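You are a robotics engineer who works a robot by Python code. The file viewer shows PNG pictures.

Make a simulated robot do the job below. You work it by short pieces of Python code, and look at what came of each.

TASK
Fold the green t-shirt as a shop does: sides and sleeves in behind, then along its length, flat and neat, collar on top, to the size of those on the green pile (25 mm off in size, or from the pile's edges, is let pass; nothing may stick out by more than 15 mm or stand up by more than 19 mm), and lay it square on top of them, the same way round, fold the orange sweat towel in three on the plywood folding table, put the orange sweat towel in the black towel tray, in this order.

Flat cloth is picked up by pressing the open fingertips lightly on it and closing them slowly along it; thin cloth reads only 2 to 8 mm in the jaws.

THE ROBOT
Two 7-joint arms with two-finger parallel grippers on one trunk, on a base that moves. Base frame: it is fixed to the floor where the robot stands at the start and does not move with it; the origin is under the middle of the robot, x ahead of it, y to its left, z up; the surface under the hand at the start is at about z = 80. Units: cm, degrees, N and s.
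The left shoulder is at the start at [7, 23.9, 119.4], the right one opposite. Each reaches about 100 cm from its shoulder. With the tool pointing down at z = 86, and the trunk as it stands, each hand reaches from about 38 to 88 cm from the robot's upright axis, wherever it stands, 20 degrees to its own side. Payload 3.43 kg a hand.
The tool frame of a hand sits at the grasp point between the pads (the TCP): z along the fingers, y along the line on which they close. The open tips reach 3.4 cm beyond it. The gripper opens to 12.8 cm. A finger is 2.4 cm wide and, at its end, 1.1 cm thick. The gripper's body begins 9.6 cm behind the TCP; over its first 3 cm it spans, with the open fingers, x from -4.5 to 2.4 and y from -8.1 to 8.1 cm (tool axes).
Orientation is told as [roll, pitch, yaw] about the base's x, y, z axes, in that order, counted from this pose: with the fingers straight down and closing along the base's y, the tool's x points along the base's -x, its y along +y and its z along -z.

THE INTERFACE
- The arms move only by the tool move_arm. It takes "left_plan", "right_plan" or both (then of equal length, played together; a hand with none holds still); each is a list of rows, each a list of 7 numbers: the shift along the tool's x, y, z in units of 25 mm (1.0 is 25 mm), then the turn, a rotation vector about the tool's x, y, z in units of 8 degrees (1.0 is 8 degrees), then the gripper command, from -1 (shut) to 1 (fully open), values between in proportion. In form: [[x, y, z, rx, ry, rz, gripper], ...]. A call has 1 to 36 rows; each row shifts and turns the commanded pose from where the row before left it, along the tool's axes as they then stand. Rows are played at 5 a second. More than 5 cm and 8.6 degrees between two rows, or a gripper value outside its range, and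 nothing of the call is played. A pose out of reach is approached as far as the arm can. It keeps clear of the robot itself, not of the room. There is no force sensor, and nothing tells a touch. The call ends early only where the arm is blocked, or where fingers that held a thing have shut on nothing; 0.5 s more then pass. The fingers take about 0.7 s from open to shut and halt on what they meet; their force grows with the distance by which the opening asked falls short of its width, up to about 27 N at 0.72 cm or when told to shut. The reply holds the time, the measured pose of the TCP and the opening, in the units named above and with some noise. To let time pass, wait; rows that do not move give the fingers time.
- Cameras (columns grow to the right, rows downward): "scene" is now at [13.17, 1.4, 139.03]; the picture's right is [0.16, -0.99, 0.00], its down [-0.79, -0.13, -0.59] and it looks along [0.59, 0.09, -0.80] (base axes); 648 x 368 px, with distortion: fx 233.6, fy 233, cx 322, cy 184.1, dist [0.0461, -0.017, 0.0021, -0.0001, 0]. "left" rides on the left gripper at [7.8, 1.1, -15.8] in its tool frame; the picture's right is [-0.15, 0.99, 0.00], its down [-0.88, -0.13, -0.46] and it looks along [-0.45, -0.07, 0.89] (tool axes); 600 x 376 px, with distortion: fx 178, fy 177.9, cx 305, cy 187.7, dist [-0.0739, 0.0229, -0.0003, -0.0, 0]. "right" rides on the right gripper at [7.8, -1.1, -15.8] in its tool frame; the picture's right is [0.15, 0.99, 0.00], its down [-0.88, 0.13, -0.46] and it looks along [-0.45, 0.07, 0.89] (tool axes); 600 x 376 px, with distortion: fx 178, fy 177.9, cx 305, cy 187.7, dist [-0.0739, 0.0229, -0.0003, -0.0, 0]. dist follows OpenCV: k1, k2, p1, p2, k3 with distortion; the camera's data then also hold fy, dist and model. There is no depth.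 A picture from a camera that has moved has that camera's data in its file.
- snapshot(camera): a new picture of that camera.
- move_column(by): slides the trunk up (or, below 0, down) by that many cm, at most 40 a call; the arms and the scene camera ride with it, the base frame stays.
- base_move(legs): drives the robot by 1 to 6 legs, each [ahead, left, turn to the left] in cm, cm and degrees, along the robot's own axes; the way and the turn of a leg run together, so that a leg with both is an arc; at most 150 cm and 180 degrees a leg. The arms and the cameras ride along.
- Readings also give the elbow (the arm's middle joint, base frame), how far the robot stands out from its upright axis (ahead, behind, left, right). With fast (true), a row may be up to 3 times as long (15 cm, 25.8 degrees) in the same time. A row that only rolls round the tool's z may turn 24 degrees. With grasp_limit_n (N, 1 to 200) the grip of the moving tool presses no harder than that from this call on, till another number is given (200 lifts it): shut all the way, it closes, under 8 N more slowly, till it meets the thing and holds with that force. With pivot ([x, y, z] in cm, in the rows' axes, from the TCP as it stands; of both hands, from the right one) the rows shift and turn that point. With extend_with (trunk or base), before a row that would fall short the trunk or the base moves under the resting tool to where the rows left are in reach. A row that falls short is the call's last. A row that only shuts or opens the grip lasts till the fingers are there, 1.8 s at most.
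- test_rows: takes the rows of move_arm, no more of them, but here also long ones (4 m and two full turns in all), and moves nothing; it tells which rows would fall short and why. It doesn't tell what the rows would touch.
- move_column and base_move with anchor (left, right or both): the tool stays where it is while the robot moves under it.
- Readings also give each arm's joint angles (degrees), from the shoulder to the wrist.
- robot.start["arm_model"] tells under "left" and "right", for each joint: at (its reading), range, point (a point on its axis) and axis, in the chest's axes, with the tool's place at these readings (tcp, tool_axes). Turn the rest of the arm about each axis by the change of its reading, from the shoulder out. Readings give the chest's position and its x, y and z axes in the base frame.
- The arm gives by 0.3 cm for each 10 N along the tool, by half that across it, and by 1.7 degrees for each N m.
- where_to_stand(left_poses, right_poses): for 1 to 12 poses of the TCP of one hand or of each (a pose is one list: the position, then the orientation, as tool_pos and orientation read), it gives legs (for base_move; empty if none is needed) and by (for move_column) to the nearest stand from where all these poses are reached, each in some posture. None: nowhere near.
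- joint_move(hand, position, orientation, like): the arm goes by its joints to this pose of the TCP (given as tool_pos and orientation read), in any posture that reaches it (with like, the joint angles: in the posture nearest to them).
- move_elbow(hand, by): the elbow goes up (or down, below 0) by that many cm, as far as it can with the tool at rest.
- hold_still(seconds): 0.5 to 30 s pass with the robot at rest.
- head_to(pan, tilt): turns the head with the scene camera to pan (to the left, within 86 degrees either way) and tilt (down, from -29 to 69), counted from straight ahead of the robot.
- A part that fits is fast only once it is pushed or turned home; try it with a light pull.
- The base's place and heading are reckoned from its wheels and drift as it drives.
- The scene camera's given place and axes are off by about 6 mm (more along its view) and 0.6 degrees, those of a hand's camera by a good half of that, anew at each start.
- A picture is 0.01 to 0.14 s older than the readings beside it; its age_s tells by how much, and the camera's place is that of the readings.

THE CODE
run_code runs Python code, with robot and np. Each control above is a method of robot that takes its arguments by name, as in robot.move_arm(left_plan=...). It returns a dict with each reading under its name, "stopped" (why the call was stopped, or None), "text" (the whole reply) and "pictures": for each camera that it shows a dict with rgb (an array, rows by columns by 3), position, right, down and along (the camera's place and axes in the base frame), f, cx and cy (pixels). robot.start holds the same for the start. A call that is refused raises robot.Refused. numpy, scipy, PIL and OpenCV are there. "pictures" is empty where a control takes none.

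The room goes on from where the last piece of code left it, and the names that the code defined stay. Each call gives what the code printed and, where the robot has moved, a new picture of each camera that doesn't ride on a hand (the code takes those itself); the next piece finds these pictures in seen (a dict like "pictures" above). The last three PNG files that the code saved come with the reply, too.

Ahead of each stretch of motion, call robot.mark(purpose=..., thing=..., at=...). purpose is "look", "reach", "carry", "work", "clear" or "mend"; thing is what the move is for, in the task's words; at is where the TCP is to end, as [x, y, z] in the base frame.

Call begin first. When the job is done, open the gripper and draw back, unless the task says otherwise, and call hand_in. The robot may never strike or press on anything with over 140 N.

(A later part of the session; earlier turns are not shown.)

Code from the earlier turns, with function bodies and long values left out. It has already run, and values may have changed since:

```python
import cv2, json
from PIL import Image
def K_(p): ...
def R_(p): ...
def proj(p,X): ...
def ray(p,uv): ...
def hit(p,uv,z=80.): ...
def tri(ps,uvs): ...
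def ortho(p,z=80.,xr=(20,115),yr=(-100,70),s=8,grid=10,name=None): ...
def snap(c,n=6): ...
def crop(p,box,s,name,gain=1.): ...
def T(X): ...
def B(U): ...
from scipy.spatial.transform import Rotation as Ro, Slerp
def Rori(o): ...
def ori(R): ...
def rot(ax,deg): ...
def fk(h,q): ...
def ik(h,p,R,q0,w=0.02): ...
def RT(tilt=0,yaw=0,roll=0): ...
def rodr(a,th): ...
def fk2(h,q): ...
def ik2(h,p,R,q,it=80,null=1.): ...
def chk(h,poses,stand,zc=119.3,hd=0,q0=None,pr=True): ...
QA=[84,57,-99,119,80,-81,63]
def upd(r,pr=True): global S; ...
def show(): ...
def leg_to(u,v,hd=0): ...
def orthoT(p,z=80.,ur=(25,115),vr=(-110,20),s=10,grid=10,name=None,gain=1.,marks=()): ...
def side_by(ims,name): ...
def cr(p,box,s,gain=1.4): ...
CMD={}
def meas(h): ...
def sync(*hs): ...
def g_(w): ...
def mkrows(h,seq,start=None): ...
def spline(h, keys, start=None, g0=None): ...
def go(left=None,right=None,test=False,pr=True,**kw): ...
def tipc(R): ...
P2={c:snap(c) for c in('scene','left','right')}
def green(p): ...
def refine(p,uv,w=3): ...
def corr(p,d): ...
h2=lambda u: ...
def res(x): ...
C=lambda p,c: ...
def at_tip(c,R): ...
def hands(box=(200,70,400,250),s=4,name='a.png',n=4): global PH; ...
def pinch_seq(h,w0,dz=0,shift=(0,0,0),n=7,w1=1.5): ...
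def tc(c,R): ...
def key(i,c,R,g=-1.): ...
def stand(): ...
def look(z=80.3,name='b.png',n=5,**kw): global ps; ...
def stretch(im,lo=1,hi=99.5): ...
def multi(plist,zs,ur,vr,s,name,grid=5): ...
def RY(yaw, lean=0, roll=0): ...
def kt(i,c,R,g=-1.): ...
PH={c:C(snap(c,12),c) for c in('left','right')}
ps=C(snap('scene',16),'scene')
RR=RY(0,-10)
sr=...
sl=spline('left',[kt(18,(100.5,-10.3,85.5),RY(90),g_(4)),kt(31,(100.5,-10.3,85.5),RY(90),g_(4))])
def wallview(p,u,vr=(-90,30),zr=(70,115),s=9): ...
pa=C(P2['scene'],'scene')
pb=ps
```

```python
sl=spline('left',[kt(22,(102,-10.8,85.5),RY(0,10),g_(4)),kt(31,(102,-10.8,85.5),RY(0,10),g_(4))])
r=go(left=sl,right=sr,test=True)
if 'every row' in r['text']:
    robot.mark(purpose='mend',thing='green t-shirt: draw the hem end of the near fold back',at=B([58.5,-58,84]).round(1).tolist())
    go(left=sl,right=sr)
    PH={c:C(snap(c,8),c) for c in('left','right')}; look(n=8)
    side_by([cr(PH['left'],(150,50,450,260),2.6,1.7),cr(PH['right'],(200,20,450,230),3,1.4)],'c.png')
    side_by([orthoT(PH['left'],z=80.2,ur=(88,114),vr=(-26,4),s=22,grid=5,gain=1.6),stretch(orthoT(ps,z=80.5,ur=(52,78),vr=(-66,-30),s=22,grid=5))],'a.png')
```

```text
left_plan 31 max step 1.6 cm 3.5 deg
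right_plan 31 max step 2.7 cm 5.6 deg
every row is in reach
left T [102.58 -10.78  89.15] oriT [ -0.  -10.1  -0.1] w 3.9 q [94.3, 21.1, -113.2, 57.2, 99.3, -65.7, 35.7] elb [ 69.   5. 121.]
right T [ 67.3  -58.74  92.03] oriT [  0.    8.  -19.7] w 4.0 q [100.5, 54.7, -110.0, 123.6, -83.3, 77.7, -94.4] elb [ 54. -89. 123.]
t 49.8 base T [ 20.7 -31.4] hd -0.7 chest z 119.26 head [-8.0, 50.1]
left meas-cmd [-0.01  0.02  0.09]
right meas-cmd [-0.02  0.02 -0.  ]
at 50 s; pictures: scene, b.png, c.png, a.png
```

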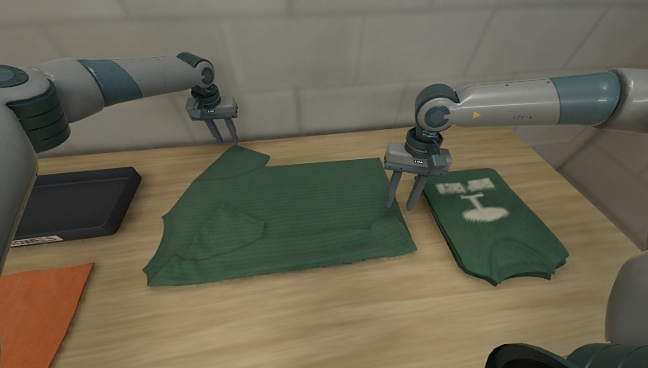

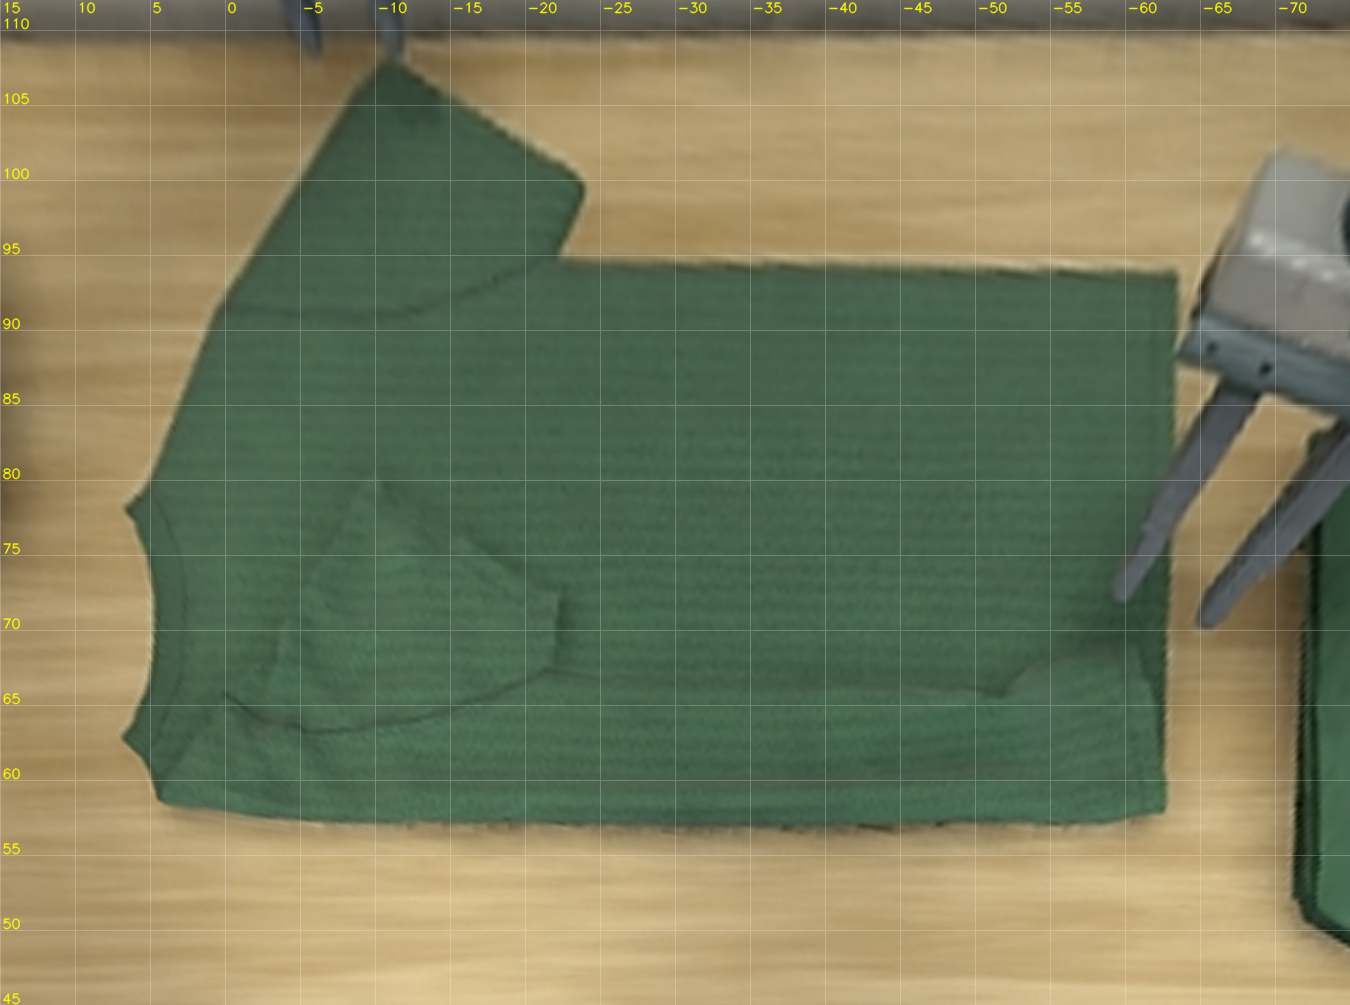

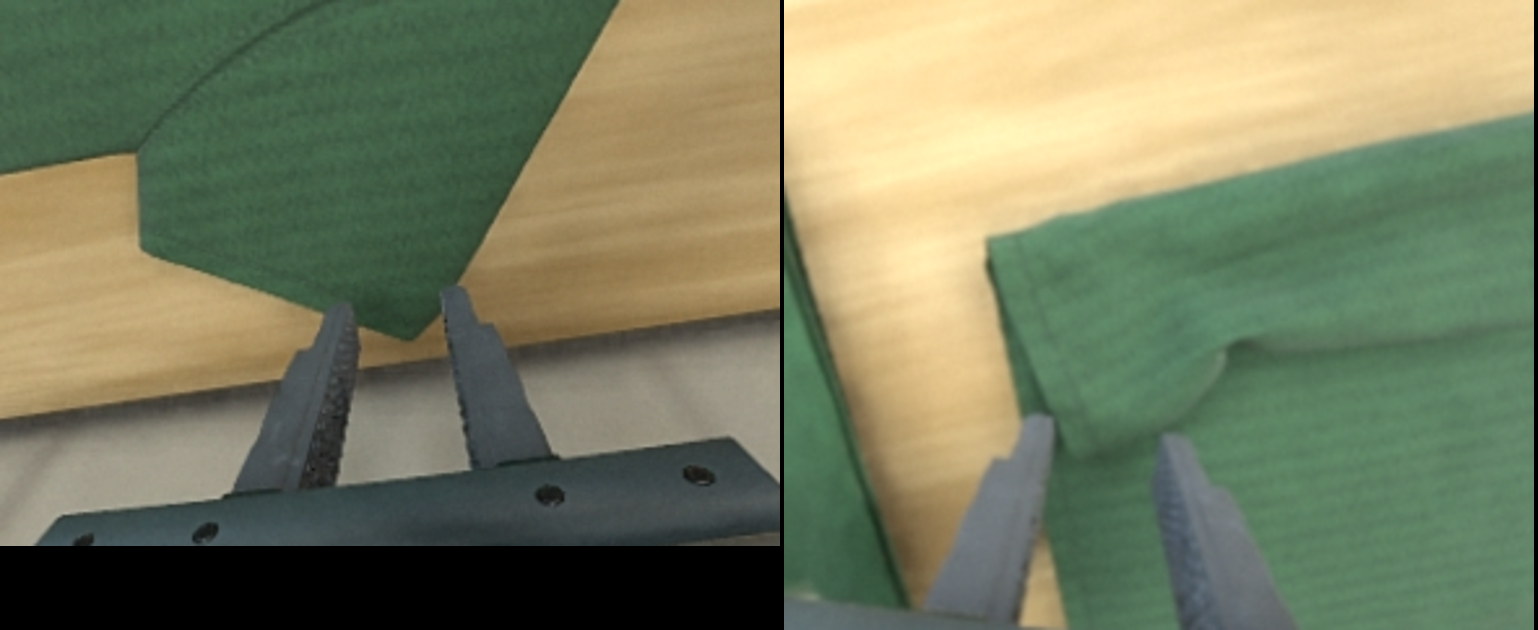

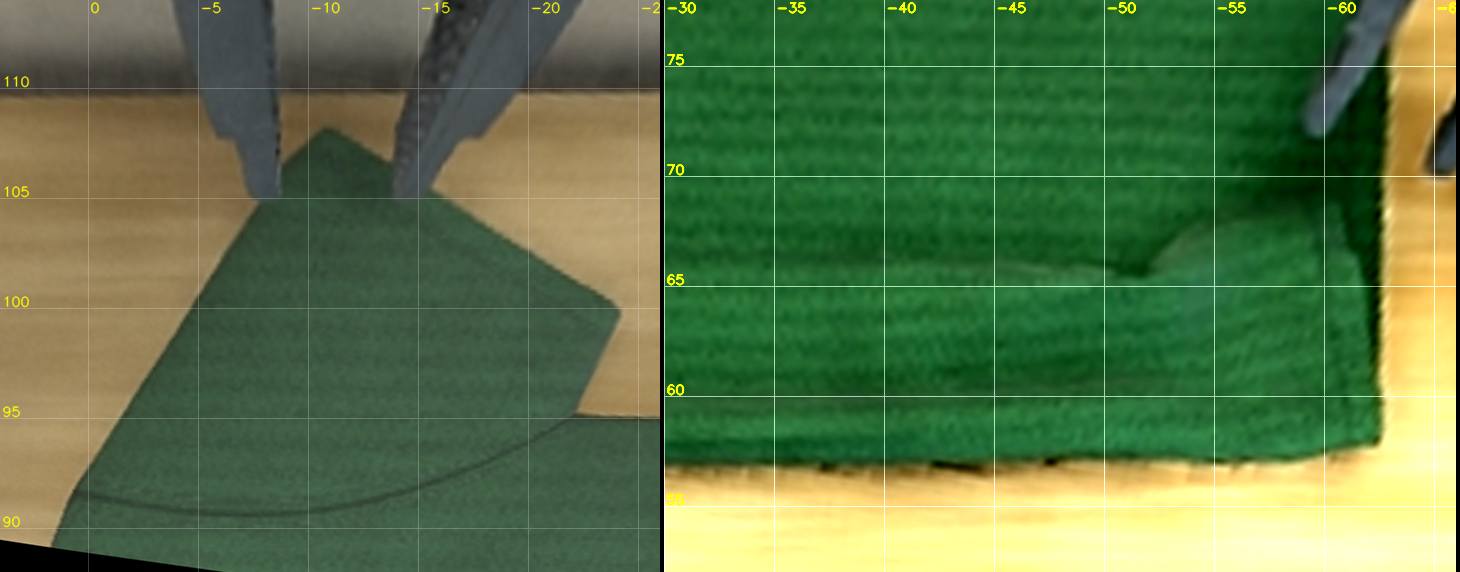

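```python
RL=RY(0,9); RR=RY(-90)
sl=spline('left',[kt(11,(103.6,-11.6,82.5),RL,g_(3.6)),kt(17,(103.6,-11.6,80.0),RL,g_(3.6))])
sr=spline('right',[kt(13,(91.2,-61.4,83),RR,g_(3.3)),kt(17,(91.4,-61.4,81),RR,g_(3.3))])
r=go(left=sl,right=sr,test=True)
for tl,rl in((30,0),(38,0),(45,0),(45,20),(50,30)):
    Rf=RT(tl,0,rl)
    l2=spline('left',[key(8,(90,-11.6,90),RT(15)),key(16,(68.3,-11.6,82.3),Rf),key(19,(63,-11.6,82.3),Rf)],start=sl[-1][:2])
    r2=spline('right',[key(8,(86,-61.4,83),RT(15,-90)),key(16,(79,-61.4,81.5),RT(45,-90)),key(19,(74,-61.4,81.5),RT(45,-90))],start=sr[-1][:2])
    print(tl,rl,Rf[:,2].round(2)); go(left=sl+l2,right=sr+r2,test=True)
for st_ in[(20.7,-31.4),(15,-40),(12,-35)]:
  for zc in(119.3,128):
    print(st_,zc); chk('left',[(tc((68.3,-11.6,82.3),RT(t)),RT(t)) for t in(30,45,55)]+[(tc((63,-11.6,82.3),RT(50)),RT(50))],st_,zc,q0=QA)
```

```text
left_plan 17 max step 0.5 cm 0.1 deg
right_plan 17 max step 2.6 cm 7.5 deg
every row is in reach
30 0 [ 0.5   0.   -0.87]
left_plan 36 max step 3.5 cm 2.6 deg
right_plan 36 max step 2.6 cm 7.5 deg
left hand would fall short: row 33, 34, 35, 36 (row 33: joint 4 at its end (1 is at the shoulder); short by 1.1 cm and 0.0 degrees; the last pose is in reach with the trunk moved by 10.0 cm; with extend_with the robot looks for a place from which the rows are in reach)
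right hand would fall short: row 35, 36 (row 35: joint 5 at its end (1 is at the shoulder); short by 0.8 cm and 0.0 degrees; another posture of the arm reaches the last pose; with extend_with the robot looks for a place from which the rows are in reach)
38 0 [ 0.62  0.   -0.79]
left_plan 36 max step 3.5 cm 4.0 deg
right_plan 36 max step 2.6 cm 7.5 deg
left hand would fall short: row 32, 33, 34, 35, 36 (row 32: joint 4 at its end (1 is at the shoulder); short by 0.8 cm and 1.0 degrees; the last pose is in reach with the trunk moved by 10.0 cm; with extend_with the robot looks for a place from which the rows are in reach)
right hand would fall short: row 35, 36 (row 35: joint 5 at its end (1 is at the shoulder); short by 0.8 cm and 0.0 degrees; another posture of the arm reaches the last pose; with extend_with the robot looks for a place from which the rows are in reach)
45 0 [ 0.71  0.   -0.71]
left_plan 36 max step 3.6 cm 5.3 deg
right_plan 36 max step 2.6 cm 7.5 deg
left hand would fall short: row 32, 33, 34, 35, 36 (row 32: joint 4 at its end (1 is at the shoulder); short by 2.1 cm and 2.0 degrees; the last pose is in reach with the trunk moved by 10.0 cm; with extend_with the robot looks for a place from which the rows are in reach)
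right hand would fall short: row 35, 36 (row 35: joint 5 at its end (1 is at the shoulder); short by 0.8 cm and 0.0 degrees; another posture of the arm reaches the last pose; with extend_with the robot looks for a place from which the rows are in reach)
45 20 [ 0.66  0.34 -0.66]
left_plan 36 max step 3.6 cm 6.4 deg
right_plan 36 max step 2.6 cm 7.5 deg
left hand would fall short: row 34, 35, 36 (row 34: joint 4, 6 at its end (1 is at the shoulder); short by 0.7 cm and 0.0 degrees; the last pose is in reach with the trunk moved by 5.0 cm; with extend_with the robot looks for a place from which the rows are in reach)
right hand would fall short: row 35, 36 (row 35: joint 5 at its end (1 is at the shoulder); short by 0.8 cm and 0.0 degrees; another posture of the arm reaches the last pose; with extend_with the robot looks for a place from which the rows are in reach)
50 30 [ 0.66  0.5  -0.56]
left_plan 36 max step 3.6 cm 8.2 deg
right_plan 36 max step 2.6 cm 7.5 deg
right hand would fall short: row 35, 36 (row 35: joint 5 at its end (1 is at the shoulder); short by 0.8 cm and 0.0 degrees; another posture of the arm reaches the last pose; with extend_with the robot looks for a place from which the rows are in reach)
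(20.7, -31.4) 119.3
   l [67.0, -12.0, 85.0] err 1.0 margin 1 [76, 47, -105, 143, 34, -89, 102] elbow [58.0, 22.0, 111.0]
   l [66.0, -12.0, 85.0] err 4.6 margin 1 [58, 48, -99, 143, 7, -99, 97] elbow [53.0, 22.0, 103.0]
   l [66.0, -12.0, 84.0] err 4.1 margin 1 [29, 47, -76, 143, -15, -97, 79] elbow [43.0, 22.0, 93.0]
   l [60.0, -12.0, 84.0] err 10.4 margin 1 [5, 40, -51, 143, -16, -99, 58] elbow [32.0, 18.0, 85.0]
(20.7, -31.4) 128
   l [67.0, -12.0, 85.0] err 0.0 margin 7 [58, 47, -99, 136, 22, -86, 95] elbow [54.0, 22.0, 111.0]
   l [66.0, -12.0, 85.0] err 0.0 margin 6 [37, 48, -87, 138, -6, -89, 88] elbow [46.0, 22.0, 103.0]
   l [66.0, -12.0, 84.0] err 0.0 margin 8 [18, 46, -72, 136, -24, -83, 80] elbow [38.0, 21.0, 98.0]
   l [60.0, -12.0, 84.0] err 0.0 margin 2 [3, 43, -59, 142, -23, -85, 69] elbow [31.0, 20.0, 95.0]
(15, -40) 119.3
   l [67.0, -12.0, 85.0] err 0.0 margin 8 [71, 61, -94, 135, 39, -76, 82] elbow [44.0, 20.0, 112.0]
   l [66.0, -12.0, 85.0] err 0.0 margin 3 [55, 63, -88, 140, 12, -78, 87] elbow [40.0, 20.0, 107.0]
   l [66.0, -12.0, 84.0] err 0.0 margin 3 [41, 63, -81, 141, -6, -77, 87] elbow [37.0, 20.0, 103.0]
   l [60.0, -12.0, 84.0] err 4.5 margin 1 [35, 65, -77, 143, -3, -82, 85] elbow [34.0, 21.0, 103.0]
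(15, -40) 128
   l [67.0, -12.0, 85.0] err 0.0 margin 16 [58, 59, -93, 128, 28, -71, 82] elbow [43.0, 19.0, 115.0]
   l [66.0, -12.0, 85.0] err 0.0 margin 13 [42, 60, -85, 131, 1, -71, 87] elbow [38.0, 19.0, 110.0]
   l [66.0, -12.0, 84.0] err 0.0 margin 14 [29, 59, -77, 130, -16, -69, 89] elbow [34.0, 19.0, 107.0]
   l [60.0, -12.0, 84.0] err 0.0 margin 7 [22, 61, -72, 136, -13, -73, 85] elbow [31.0, 20.0, 106.0]
(12, -35) 119.3
   l [67.0, -12.0, 85.0] err 0.0 margin 13 [75, 52, -97, 131, 40, -78, 86] elbow [46.0, 21.0, 111.0]
   l [66.0, -12.0, 85.0] err 0.0 margin 7 [61, 54, -92, 136, 15, -82, 90] elbow [43.0, 21.0, 106.0]
   l [66.0, -12.0, 84.0] err 0.0 margin 6 [47, 54, -84, 137, -3, -83, 87] elbow [39.0, 21.0, 101.0]
   l [60.0, -12.0, 84.0] err 1.3 margin 1 [41, 55, -79, 143, 0, -89, 84] elbow [37.0, 22.0, 99.0]
(12, -35) 128
   l [67.0, -12.0, 85.0] err 0.0 margin 20 [62, 50, -94, 124, 30, -74, 84] elbow [45.0, 20.0, 114.0]
   l [66.0, -12.0, 85.0] err 0.0 margin 16 [46, 51, -87, 127, 4, -76, 87] elbow [40.0, 20.0, 108.0]
   l [66.0, -12.0, 84.0] err 0.0 margin 17 [33, 51, -79, 127, -13, -74, 86] elbow [35.0, 20.0, 104.0]
   l [60.0, -12.0, 84.0] err 0.0 margin 10 [26, 52, -73, 134, -10, -79, 81] elbow [32.0, 21.0, 102.0]
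at 50 s; pictures: scene
```

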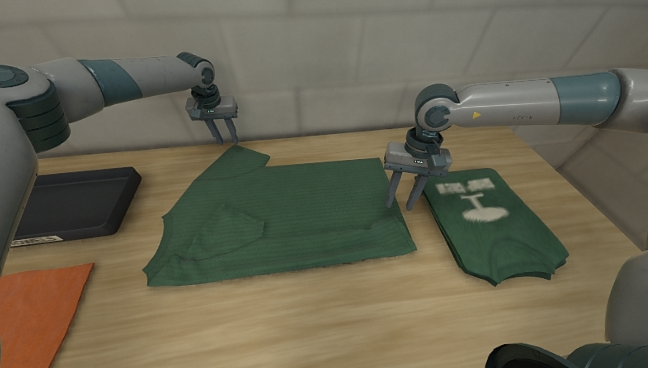

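```python
robot.mark(purpose='reach',thing='green t-shirt (far sleeve and far hem corner)',at=B([104,-11.6,83.6]).round(1).tolist())
sl=spline('left',[kt(12,(103.6,-11.6,82.0),RL,g_(3.6)),kt(18,(103.6,-11.6,80.02),RL,g_(3.6))])
sr=spline('right',[kt(13,(90.6,-61.3,83),RR,g_(3.3)),kt(18,(91.4,-61.4,79.95),RR,g_(3.3))])
go(left=sl,right=sr); hands()
```

```text
left T [104.29 -11.63  83.89] oriT [ 0.1 -9.3 -0. ] w 3.6 q [88.2, 15.4, -113.8, 45.0, 101.4, -63.4, 29.6] elb [ 70.   1. 117.]
right T [ 91.37 -61.41  83.63] oriT [ -0.2   0.  -89.8] w 3.4 q [90.5, 35.7, -111.5, 75.2, -84.0, 69.7, -52.2] elb [ 64. -78. 119.]
t 54.2 base T [ 20.7 -31.4] hd -0.7 chest z 119.79 head [-8.0, 50.1]
left meas-cmd [ 0.04 -0.03  0.32]
right meas-cmd [-0.03 -0.01  0.28]
at 54 s; pictures: scene, a.png
```

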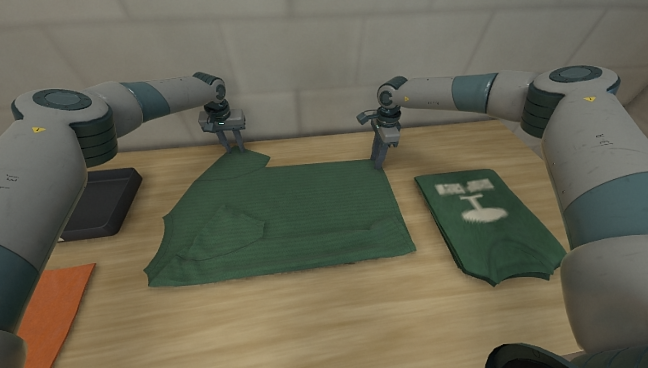

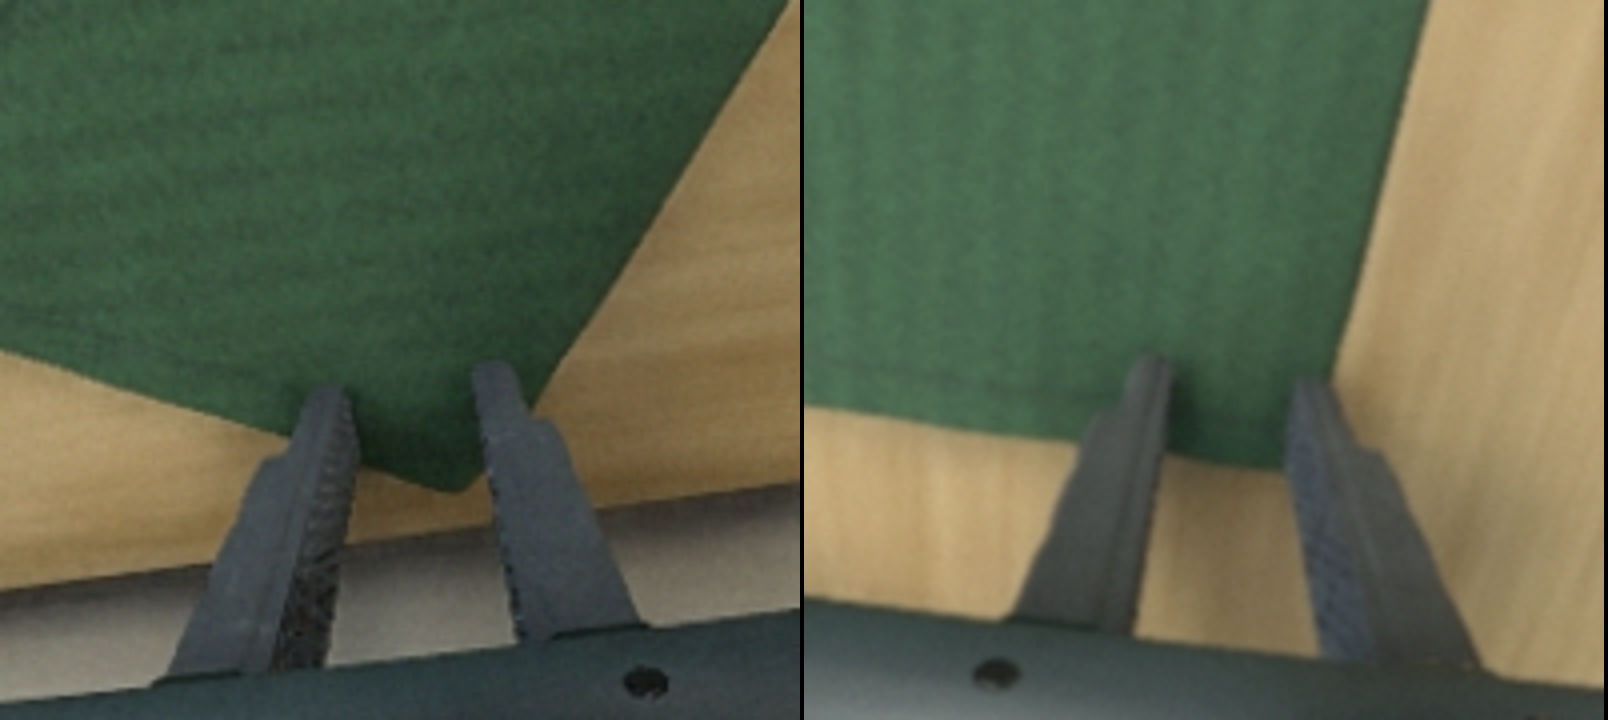

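```python
robot.mark(purpose='work',thing='green t-shirt: fold the far side and sleeve in',at=B([66,-12.7,84.2]).round(1).tolist())
go(left=pinch_seq('left',3.6,0.08,n=5),right=pinch_seq('right',3.4,0.05,(-1.4,0,0),n=5))
hands()
```

```text
left T [104.3  -11.68  83.89] oriT [-0.2 -8.9  0.1] w 0.33 q [88.0, 15.2, -113.5, 44.2, 101.9, -63.9, 28.9] elb [ 70.   0. 117.]
right T [ 90.11 -61.34  83.66] oriT [  0.2   0.  -89.7] w 0.6 q [91.0, 37.3, -112.0, 79.1, -85.3, 68.9, -49.7] elb [ 63. -79. 119.]
t 55.8 base T [ 20.7 -31.4] hd -0.7 chest z 119.8 head [-8.0, 50.1]
left meas-cmd [ 0.04 -0.08  0.24]
right meas-cmd [0.11 0.06 0.26]
at 56 s; pictures: scene, a.png
```

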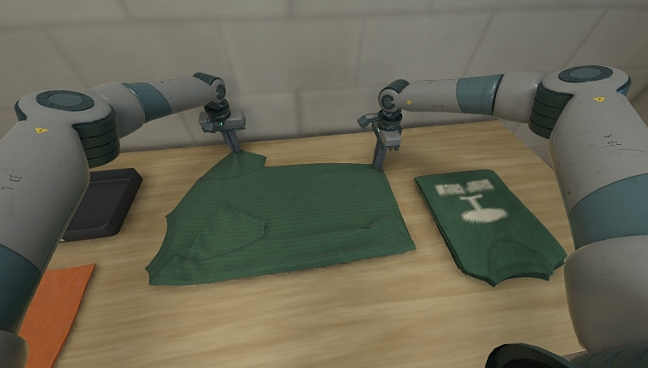

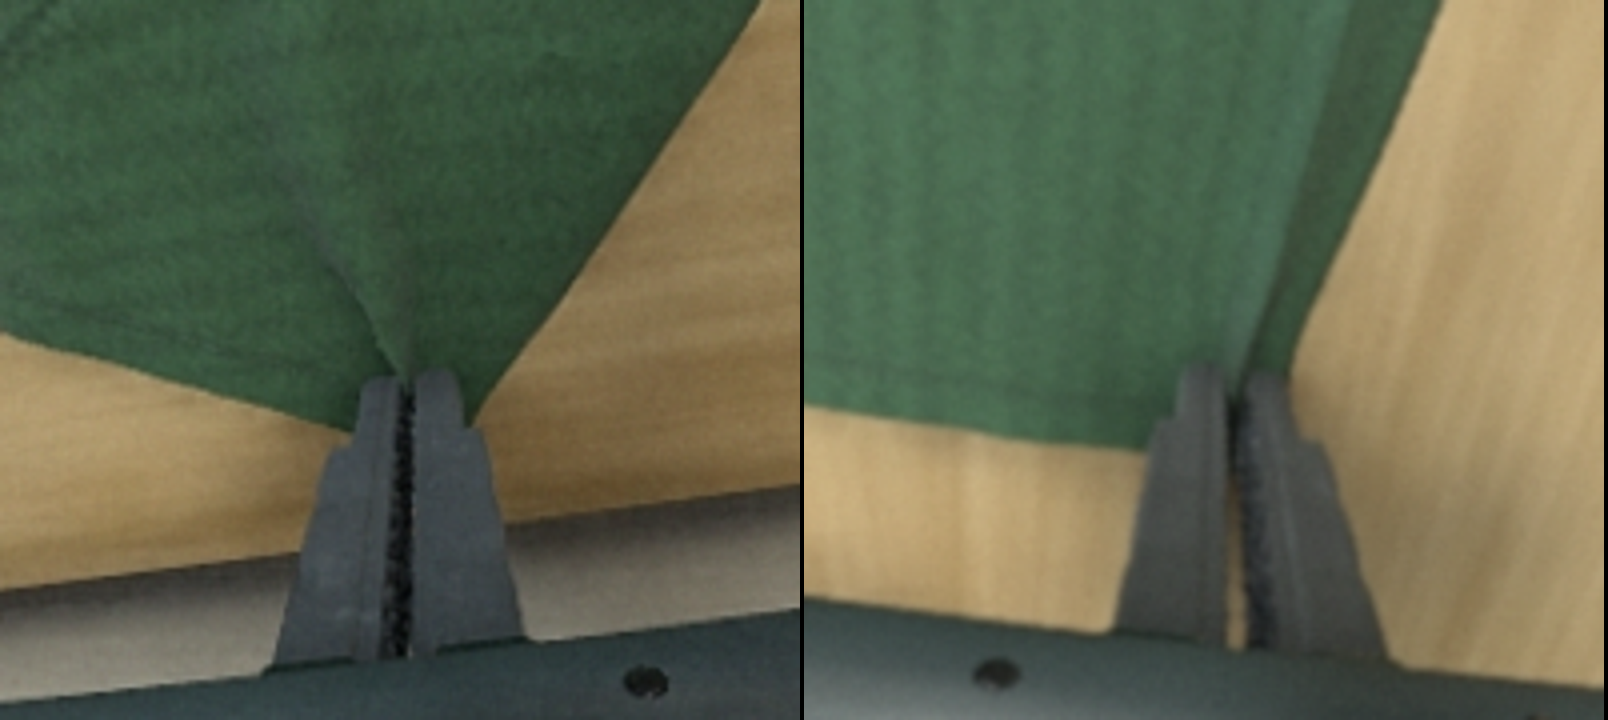

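```python
look(name='a.png')
Rf=RT(50,0,30)
def mix(Ra,Rb,t): return Ro.from_rotvec(t*Ro.from_matrix(Rb@Ra.T).as_rotvec()).as_matrix()@Ra
Ra=CMD['left'][1]
sl=spline('left',[key(3,(102.3,-11.7,83.6),mix(Ra,Rf,.05)),key(9,(92,-11.7,90.5),mix(Ra,Rf,.25)),key(15,(80,-11.7,90),mix(Ra,Rf,.55)),key(20,(72,-11.7,85.5),mix(Ra,Rf,.88)),key(24,(69,-11.7,82.5),Rf)])
sr=spline('right',[key(3,(89.4,-61.4,81.3),RT(2,-90)),key(9,(86.7,-61.5,83.3),RT(13,-90)),key(15,(83,-61.6,83.4),RT(30,-90)),key(20,(80.6,-61.7,82.5),RT(43,-90)),key(24,(79.6,-61.7,81.9),RT(48,-90))])
r=go(left=sl,right=sr,test=True)
if 'every row' in r['text']:
    go(left=sl,right=sr); look(); hands(box=(100,30,500,290),s=2,name='c.png')
```

```text
left_plan 24 max step 2.4 cm 3.7 deg
right_plan 24 max step 0.8 cm 3.0 deg
right hand would fall short: row 24 (row 24: joint 5 at its end (1 is at the shoulder); short by 0.3 cm and 1.0 degrees; another posture of the arm reaches the last pose; with extend_with the robot looks for a place from which the rows are in reach)
at 56 s; pictures: scene, a.png
```

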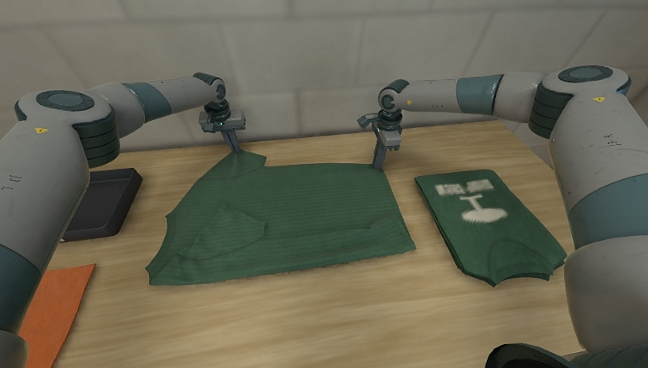

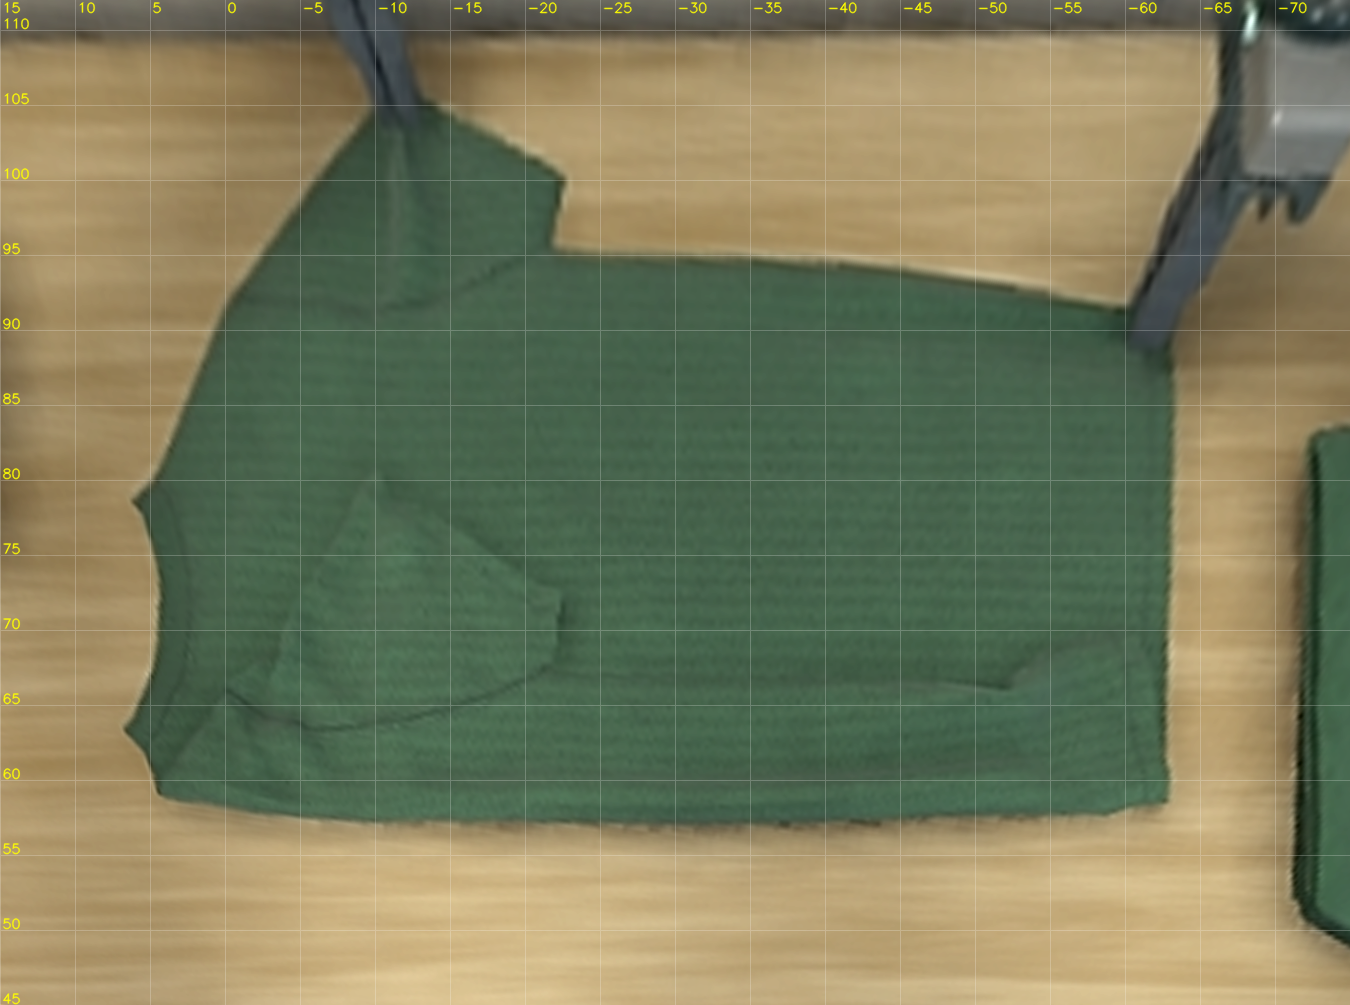

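```python
Rrf=RT(44,-90,-10); Rb=CMD['right'][1]
sr=spline('right',[key(3,(89.4,-61.4,81.3),mix(Rb,Rrf,.04)),key(9,(86.8,-61.5,83.3),mix(Rb,Rrf,.27)),key(15,(83.3,-61.6,83.4),mix(Rb,Rrf,.62)),key(20,(81.1,-61.7,82.5),mix(Rb,Rrf,.9)),key(24,(80.3,-61.7,81.9),Rrf)])
r2=spline('right',[key(6,(75,-61.7,82),Rrf)],start=sr[-1][:2]); l2=spline('left',[key(6,(62,-11.7,82),Rf)],start=sl[-1][:2])
r=go(left=sl+l2,right=sr+r2,test=True)
r=go(left=sl,right=sr,test=True)
if 'every row' in r['text']:
    go(left=sl,right=sr); look(); hands(box=(100,30,500,290),s=2,name='c.png')
```

```text
left_plan 30 max step 2.4 cm 3.7 deg
right_plan 30 max step 1.2 cm 2.8 deg
left hand would fall short: row 30 (row 30: joint 6, 7 at its end (1 is at the shoulder); short by 0.8 cm and 0.0 degrees; another posture of the arm reaches the last pose; with extend_with the robot looks for a place from which the rows are in reach)
left_plan 24 max step 2.4 cm 3.7 deg
right_plan 24 max step 0.8 cm 2.8 deg
every row is in reach
left T [ 66.72 -13.41  84.46] oriT [ 29.8 -49.9   0. ] w 0.33 q [89.0, 6.2, -137.7, 135.2, 48.9, -115.5, 155.1] elb [ 71.  -5. 117.]
right T [ 77.99 -61.06  84.26] oriT [ 44.6  -7.1 -96.9] w 0.55 q [84.9, 50.7, -120.5, 130.8, -161.6, 80.8, 13.3] elb [ 56. -87. 116.]
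t 62.0 base T [ 20.7 -31.4] hd -0.7 chest z 119.86 head [-8.0, 50.1]
left meas-cmd [-0.02 -0.01  0.07]
right meas-cmd [ 0.01  0.05 -0.05]
at 62 s; pictures: scene, b.png, c.png
```

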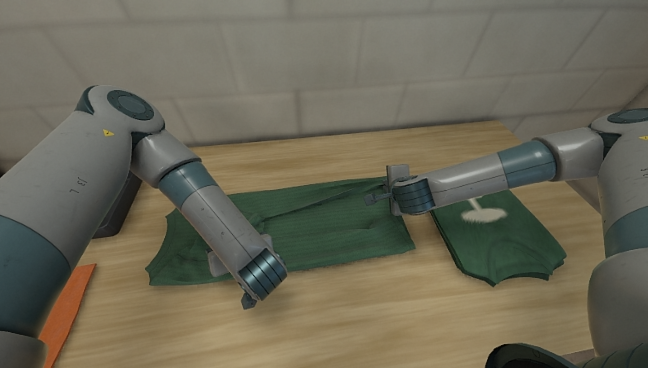

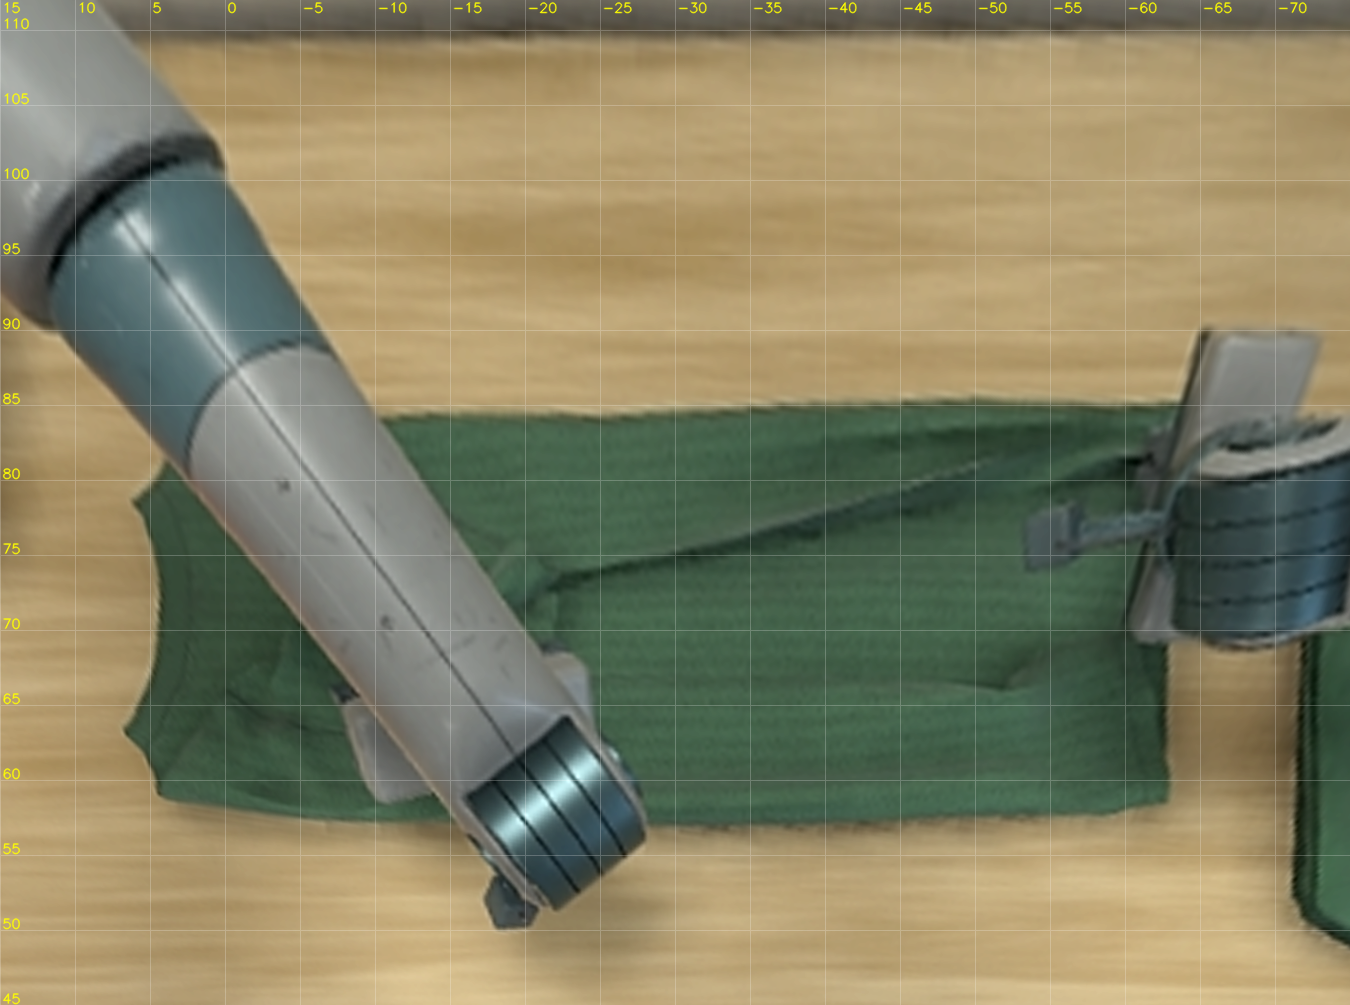

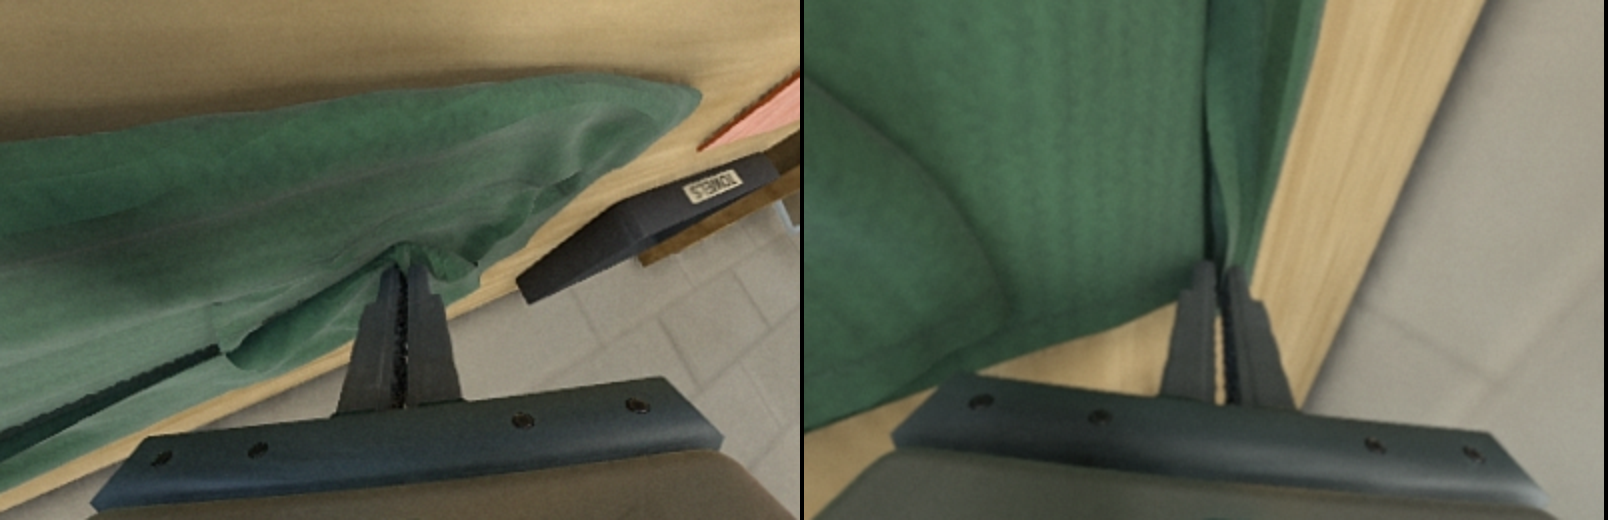

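```python
def rel(Rm,Re,e=(63.5,-12.5,82.2)):
    sl=spline('left',[key(1,(68.9,-11.7,82.4),Rf,g_(1.3)),key(3,(67.6,-11.9,82.2),mix(Rf,Rm,.3),g_(1.3)),key(8,e,Rm,g_(1.8)),key(12,(e[0]-1,e[1],85.5),mix(Rm,Re,.5),g_(3.5)),key(17,(63,-13,89),Re,g_(4))])
    sr=spline('right',[key(1,(80.2,-61.7,81.8),Rrf,g_(1.4)),key(3,(79,-61.7,81.6),Rrf,g_(1.6)),key(8,(74.2,-61.7,81.7),RT(40,-90,-10),g_(2.2)),key(12,(72,-61.5,84.5),RT(25,-90,-6),g_(3.5)),key(17,(72,-61,89),RT(3,-80),g_(4))])
    return sl,sr
for Rm,Re in[(RT(45,0,30),RT(0,0,10)),(RT(40,0,30),RT(0,0,10)),(RT(33,0,30),RT(0,0,10)),(RT(28,0,25),RT(0,0,5))]:
    sl,sr=rel(Rm,Re); r=go(left=sl,right=sr,test=True)
crop(C(snap('left',8),'left'),(190,120,420,240),6,'a.png',2.)
```

```text
left_plan 17 max step 1.4 cm 7.7 deg
right_plan 17 max step 1.2 cm 6.2 deg
left hand would fall short: row 11, 12 (row 11: joint 4 at its end (1 is at the shoulder); short by 0.8 cm and 4.0 degrees; another posture of the arm reaches the last pose; with extend_with the robot looks for a place from which the rows are in reach)
left_plan 17 max step 1.3 cm 6.7 deg
right_plan 17 max step 1.2 cm 6.2 deg
every row is in reach
left_plan 17 max step 1.3 cm 5.6 deg
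right_plan 17 max step 1.2 cm 6.2 deg
every row is in reach
left_plan 17 max step 1.2 cm 4.7 deg
right_plan 17 max step 1.2 cm 6.2 deg
every row is in reach
at 62 s; pictures: scene, a.png
```

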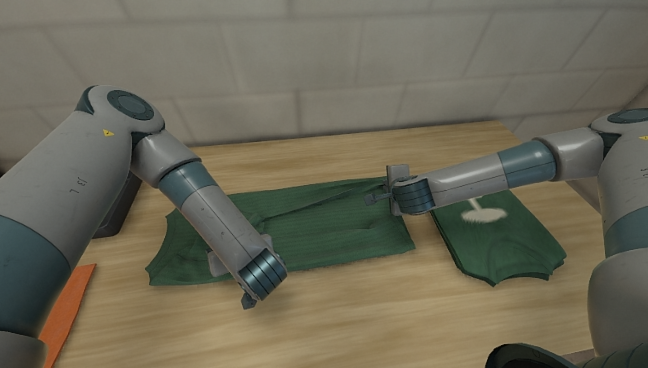

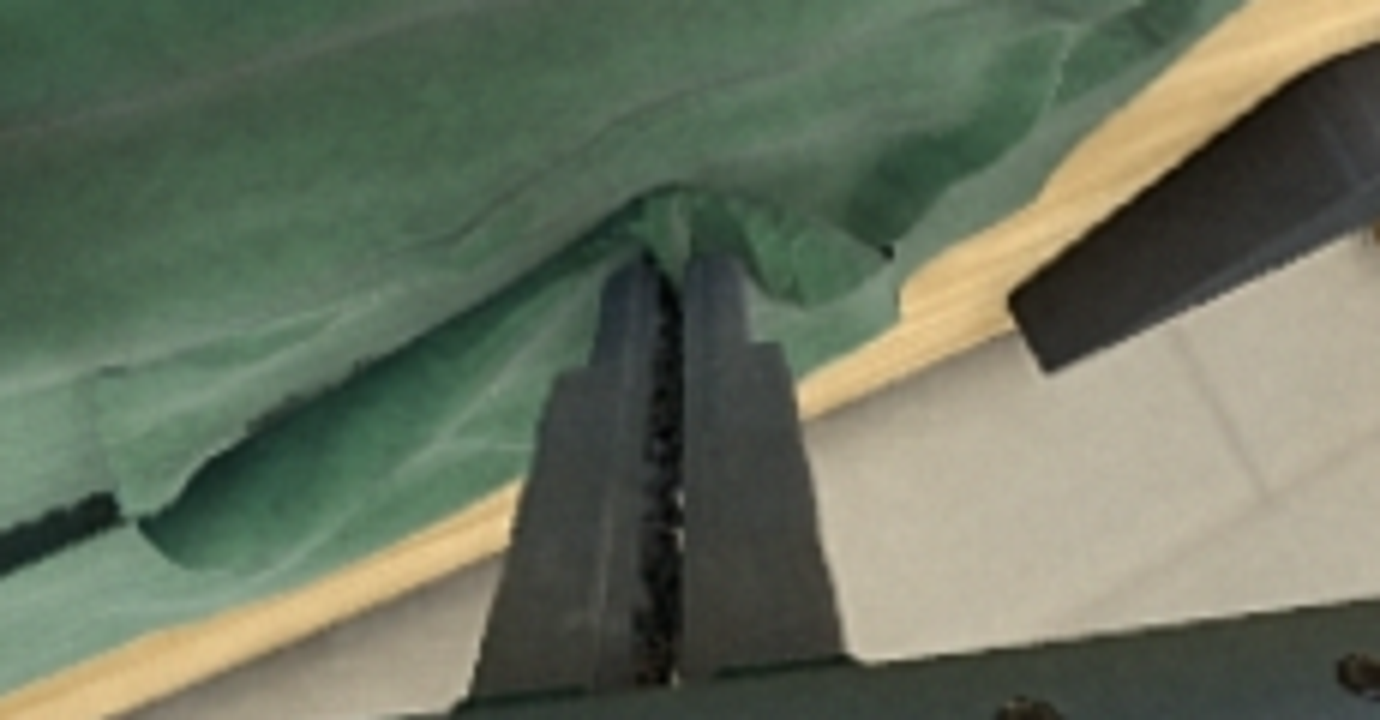

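```python
robot.mark(purpose='clear',thing='green t-shirt',at=B([63,-13,92]).round(1).tolist())
sl,sr=rel(RT(39,0,30),RT(0,0,8)); go(left=sl,right=sr)
PH={c:C(snap(c,8),c) for c in('left','right')}; look(n=8,ur=(50,95))
side_by([cr(PH['left'],(150,100,450,260),2.6,1.7),cr(PH['right'],(200,60,480,260),3,1.4)],'c.png')
```

```text
left T [ 62.96 -13.43  92.43] oriT [ 7.9 -0.2 -0.1] w 3.85 q [105.0, 36.0, -116.0, 135.7, 87.2, -77.4, 97.7] elb [ 64.  15. 128.]
right T [ 71.84 -60.96  92.42] oriT [  3.2  -0.5 -80.1] w 4.1 q [104.4, 55.2, -115.2, 123.0, -93.5, 73.0, -33.3] elb [ 54. -89. 125.]
t 66.2 base T [ 20.7 -31.4] hd -0.7 chest z 119.87 head [-8.0, 50.1]
left meas-cmd [-0.04  0.04  0.06]
right meas-cmd [0.02 0.04 0.02]
at 66 s; pictures: scene, b.png, c.png
```

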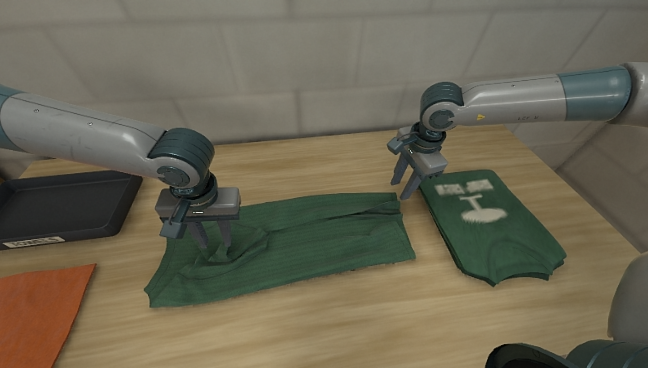

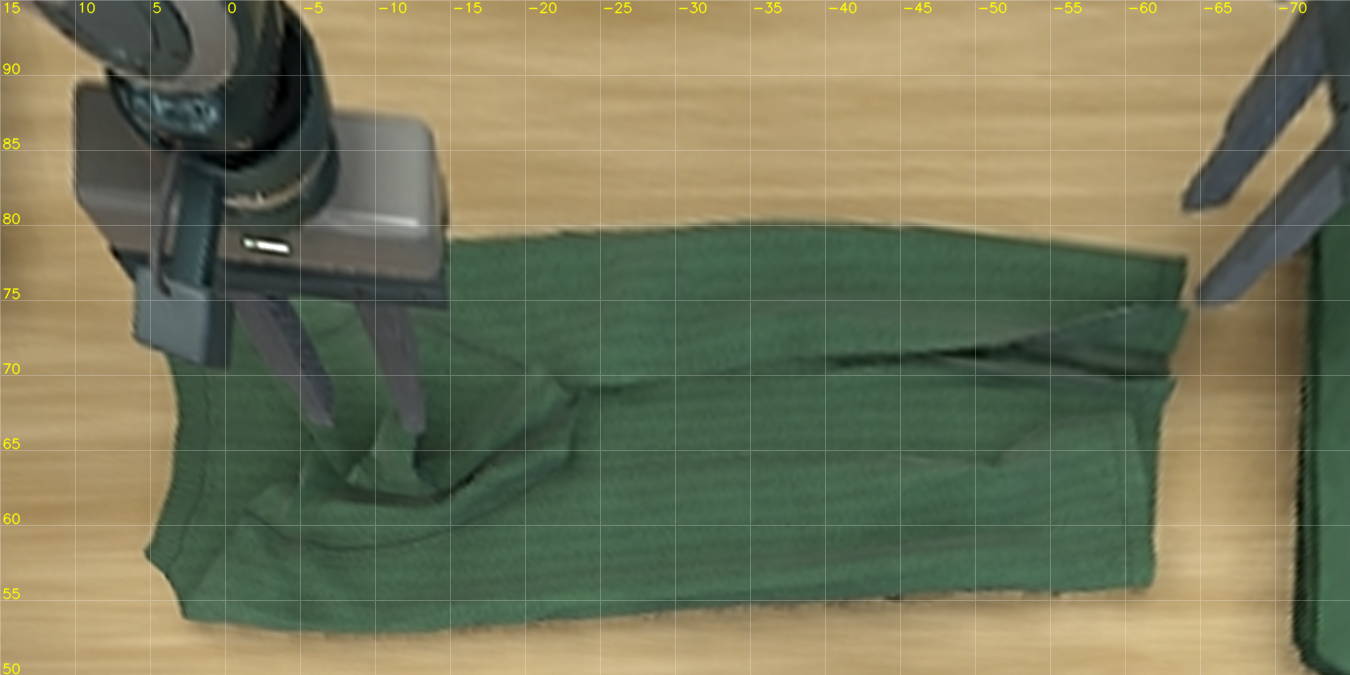

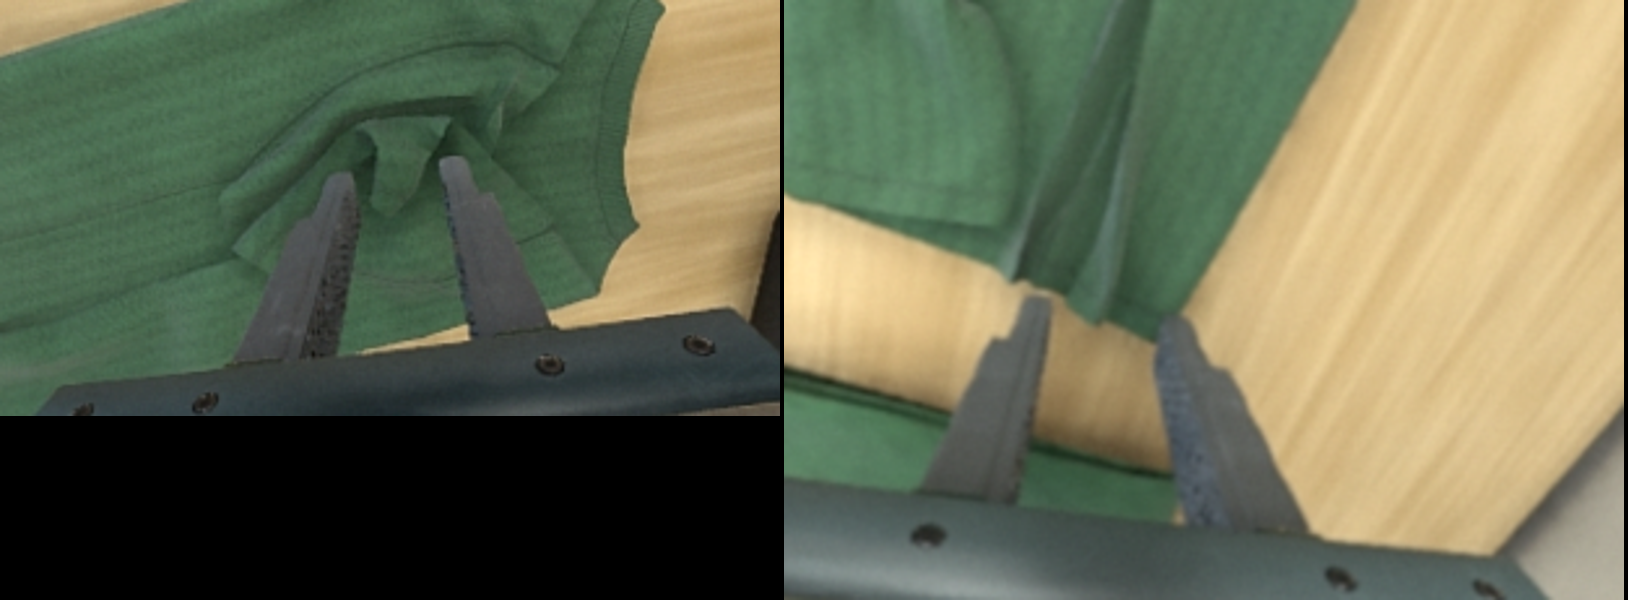

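```python
PH={c:C(snap(c,12),c) for c in('left','right')}; ps=C(snap('scene',12),'scene')
multi([ps,PH['left']],[80.8,82.5],(50,84),(-30,8),15,'a.png')
multi([ps,PH['right']],[80.5,82],(52,84),(-68,-30),15,'b.png')
side_by([stretch(cr(PH['left'],(225,110,405,230),5,1.)),stretch(cr(ps,(185,215,285,290),7,1.))],'c.png')
```

```text
at 66 s; pictures: a.png, b.png, c.png
```

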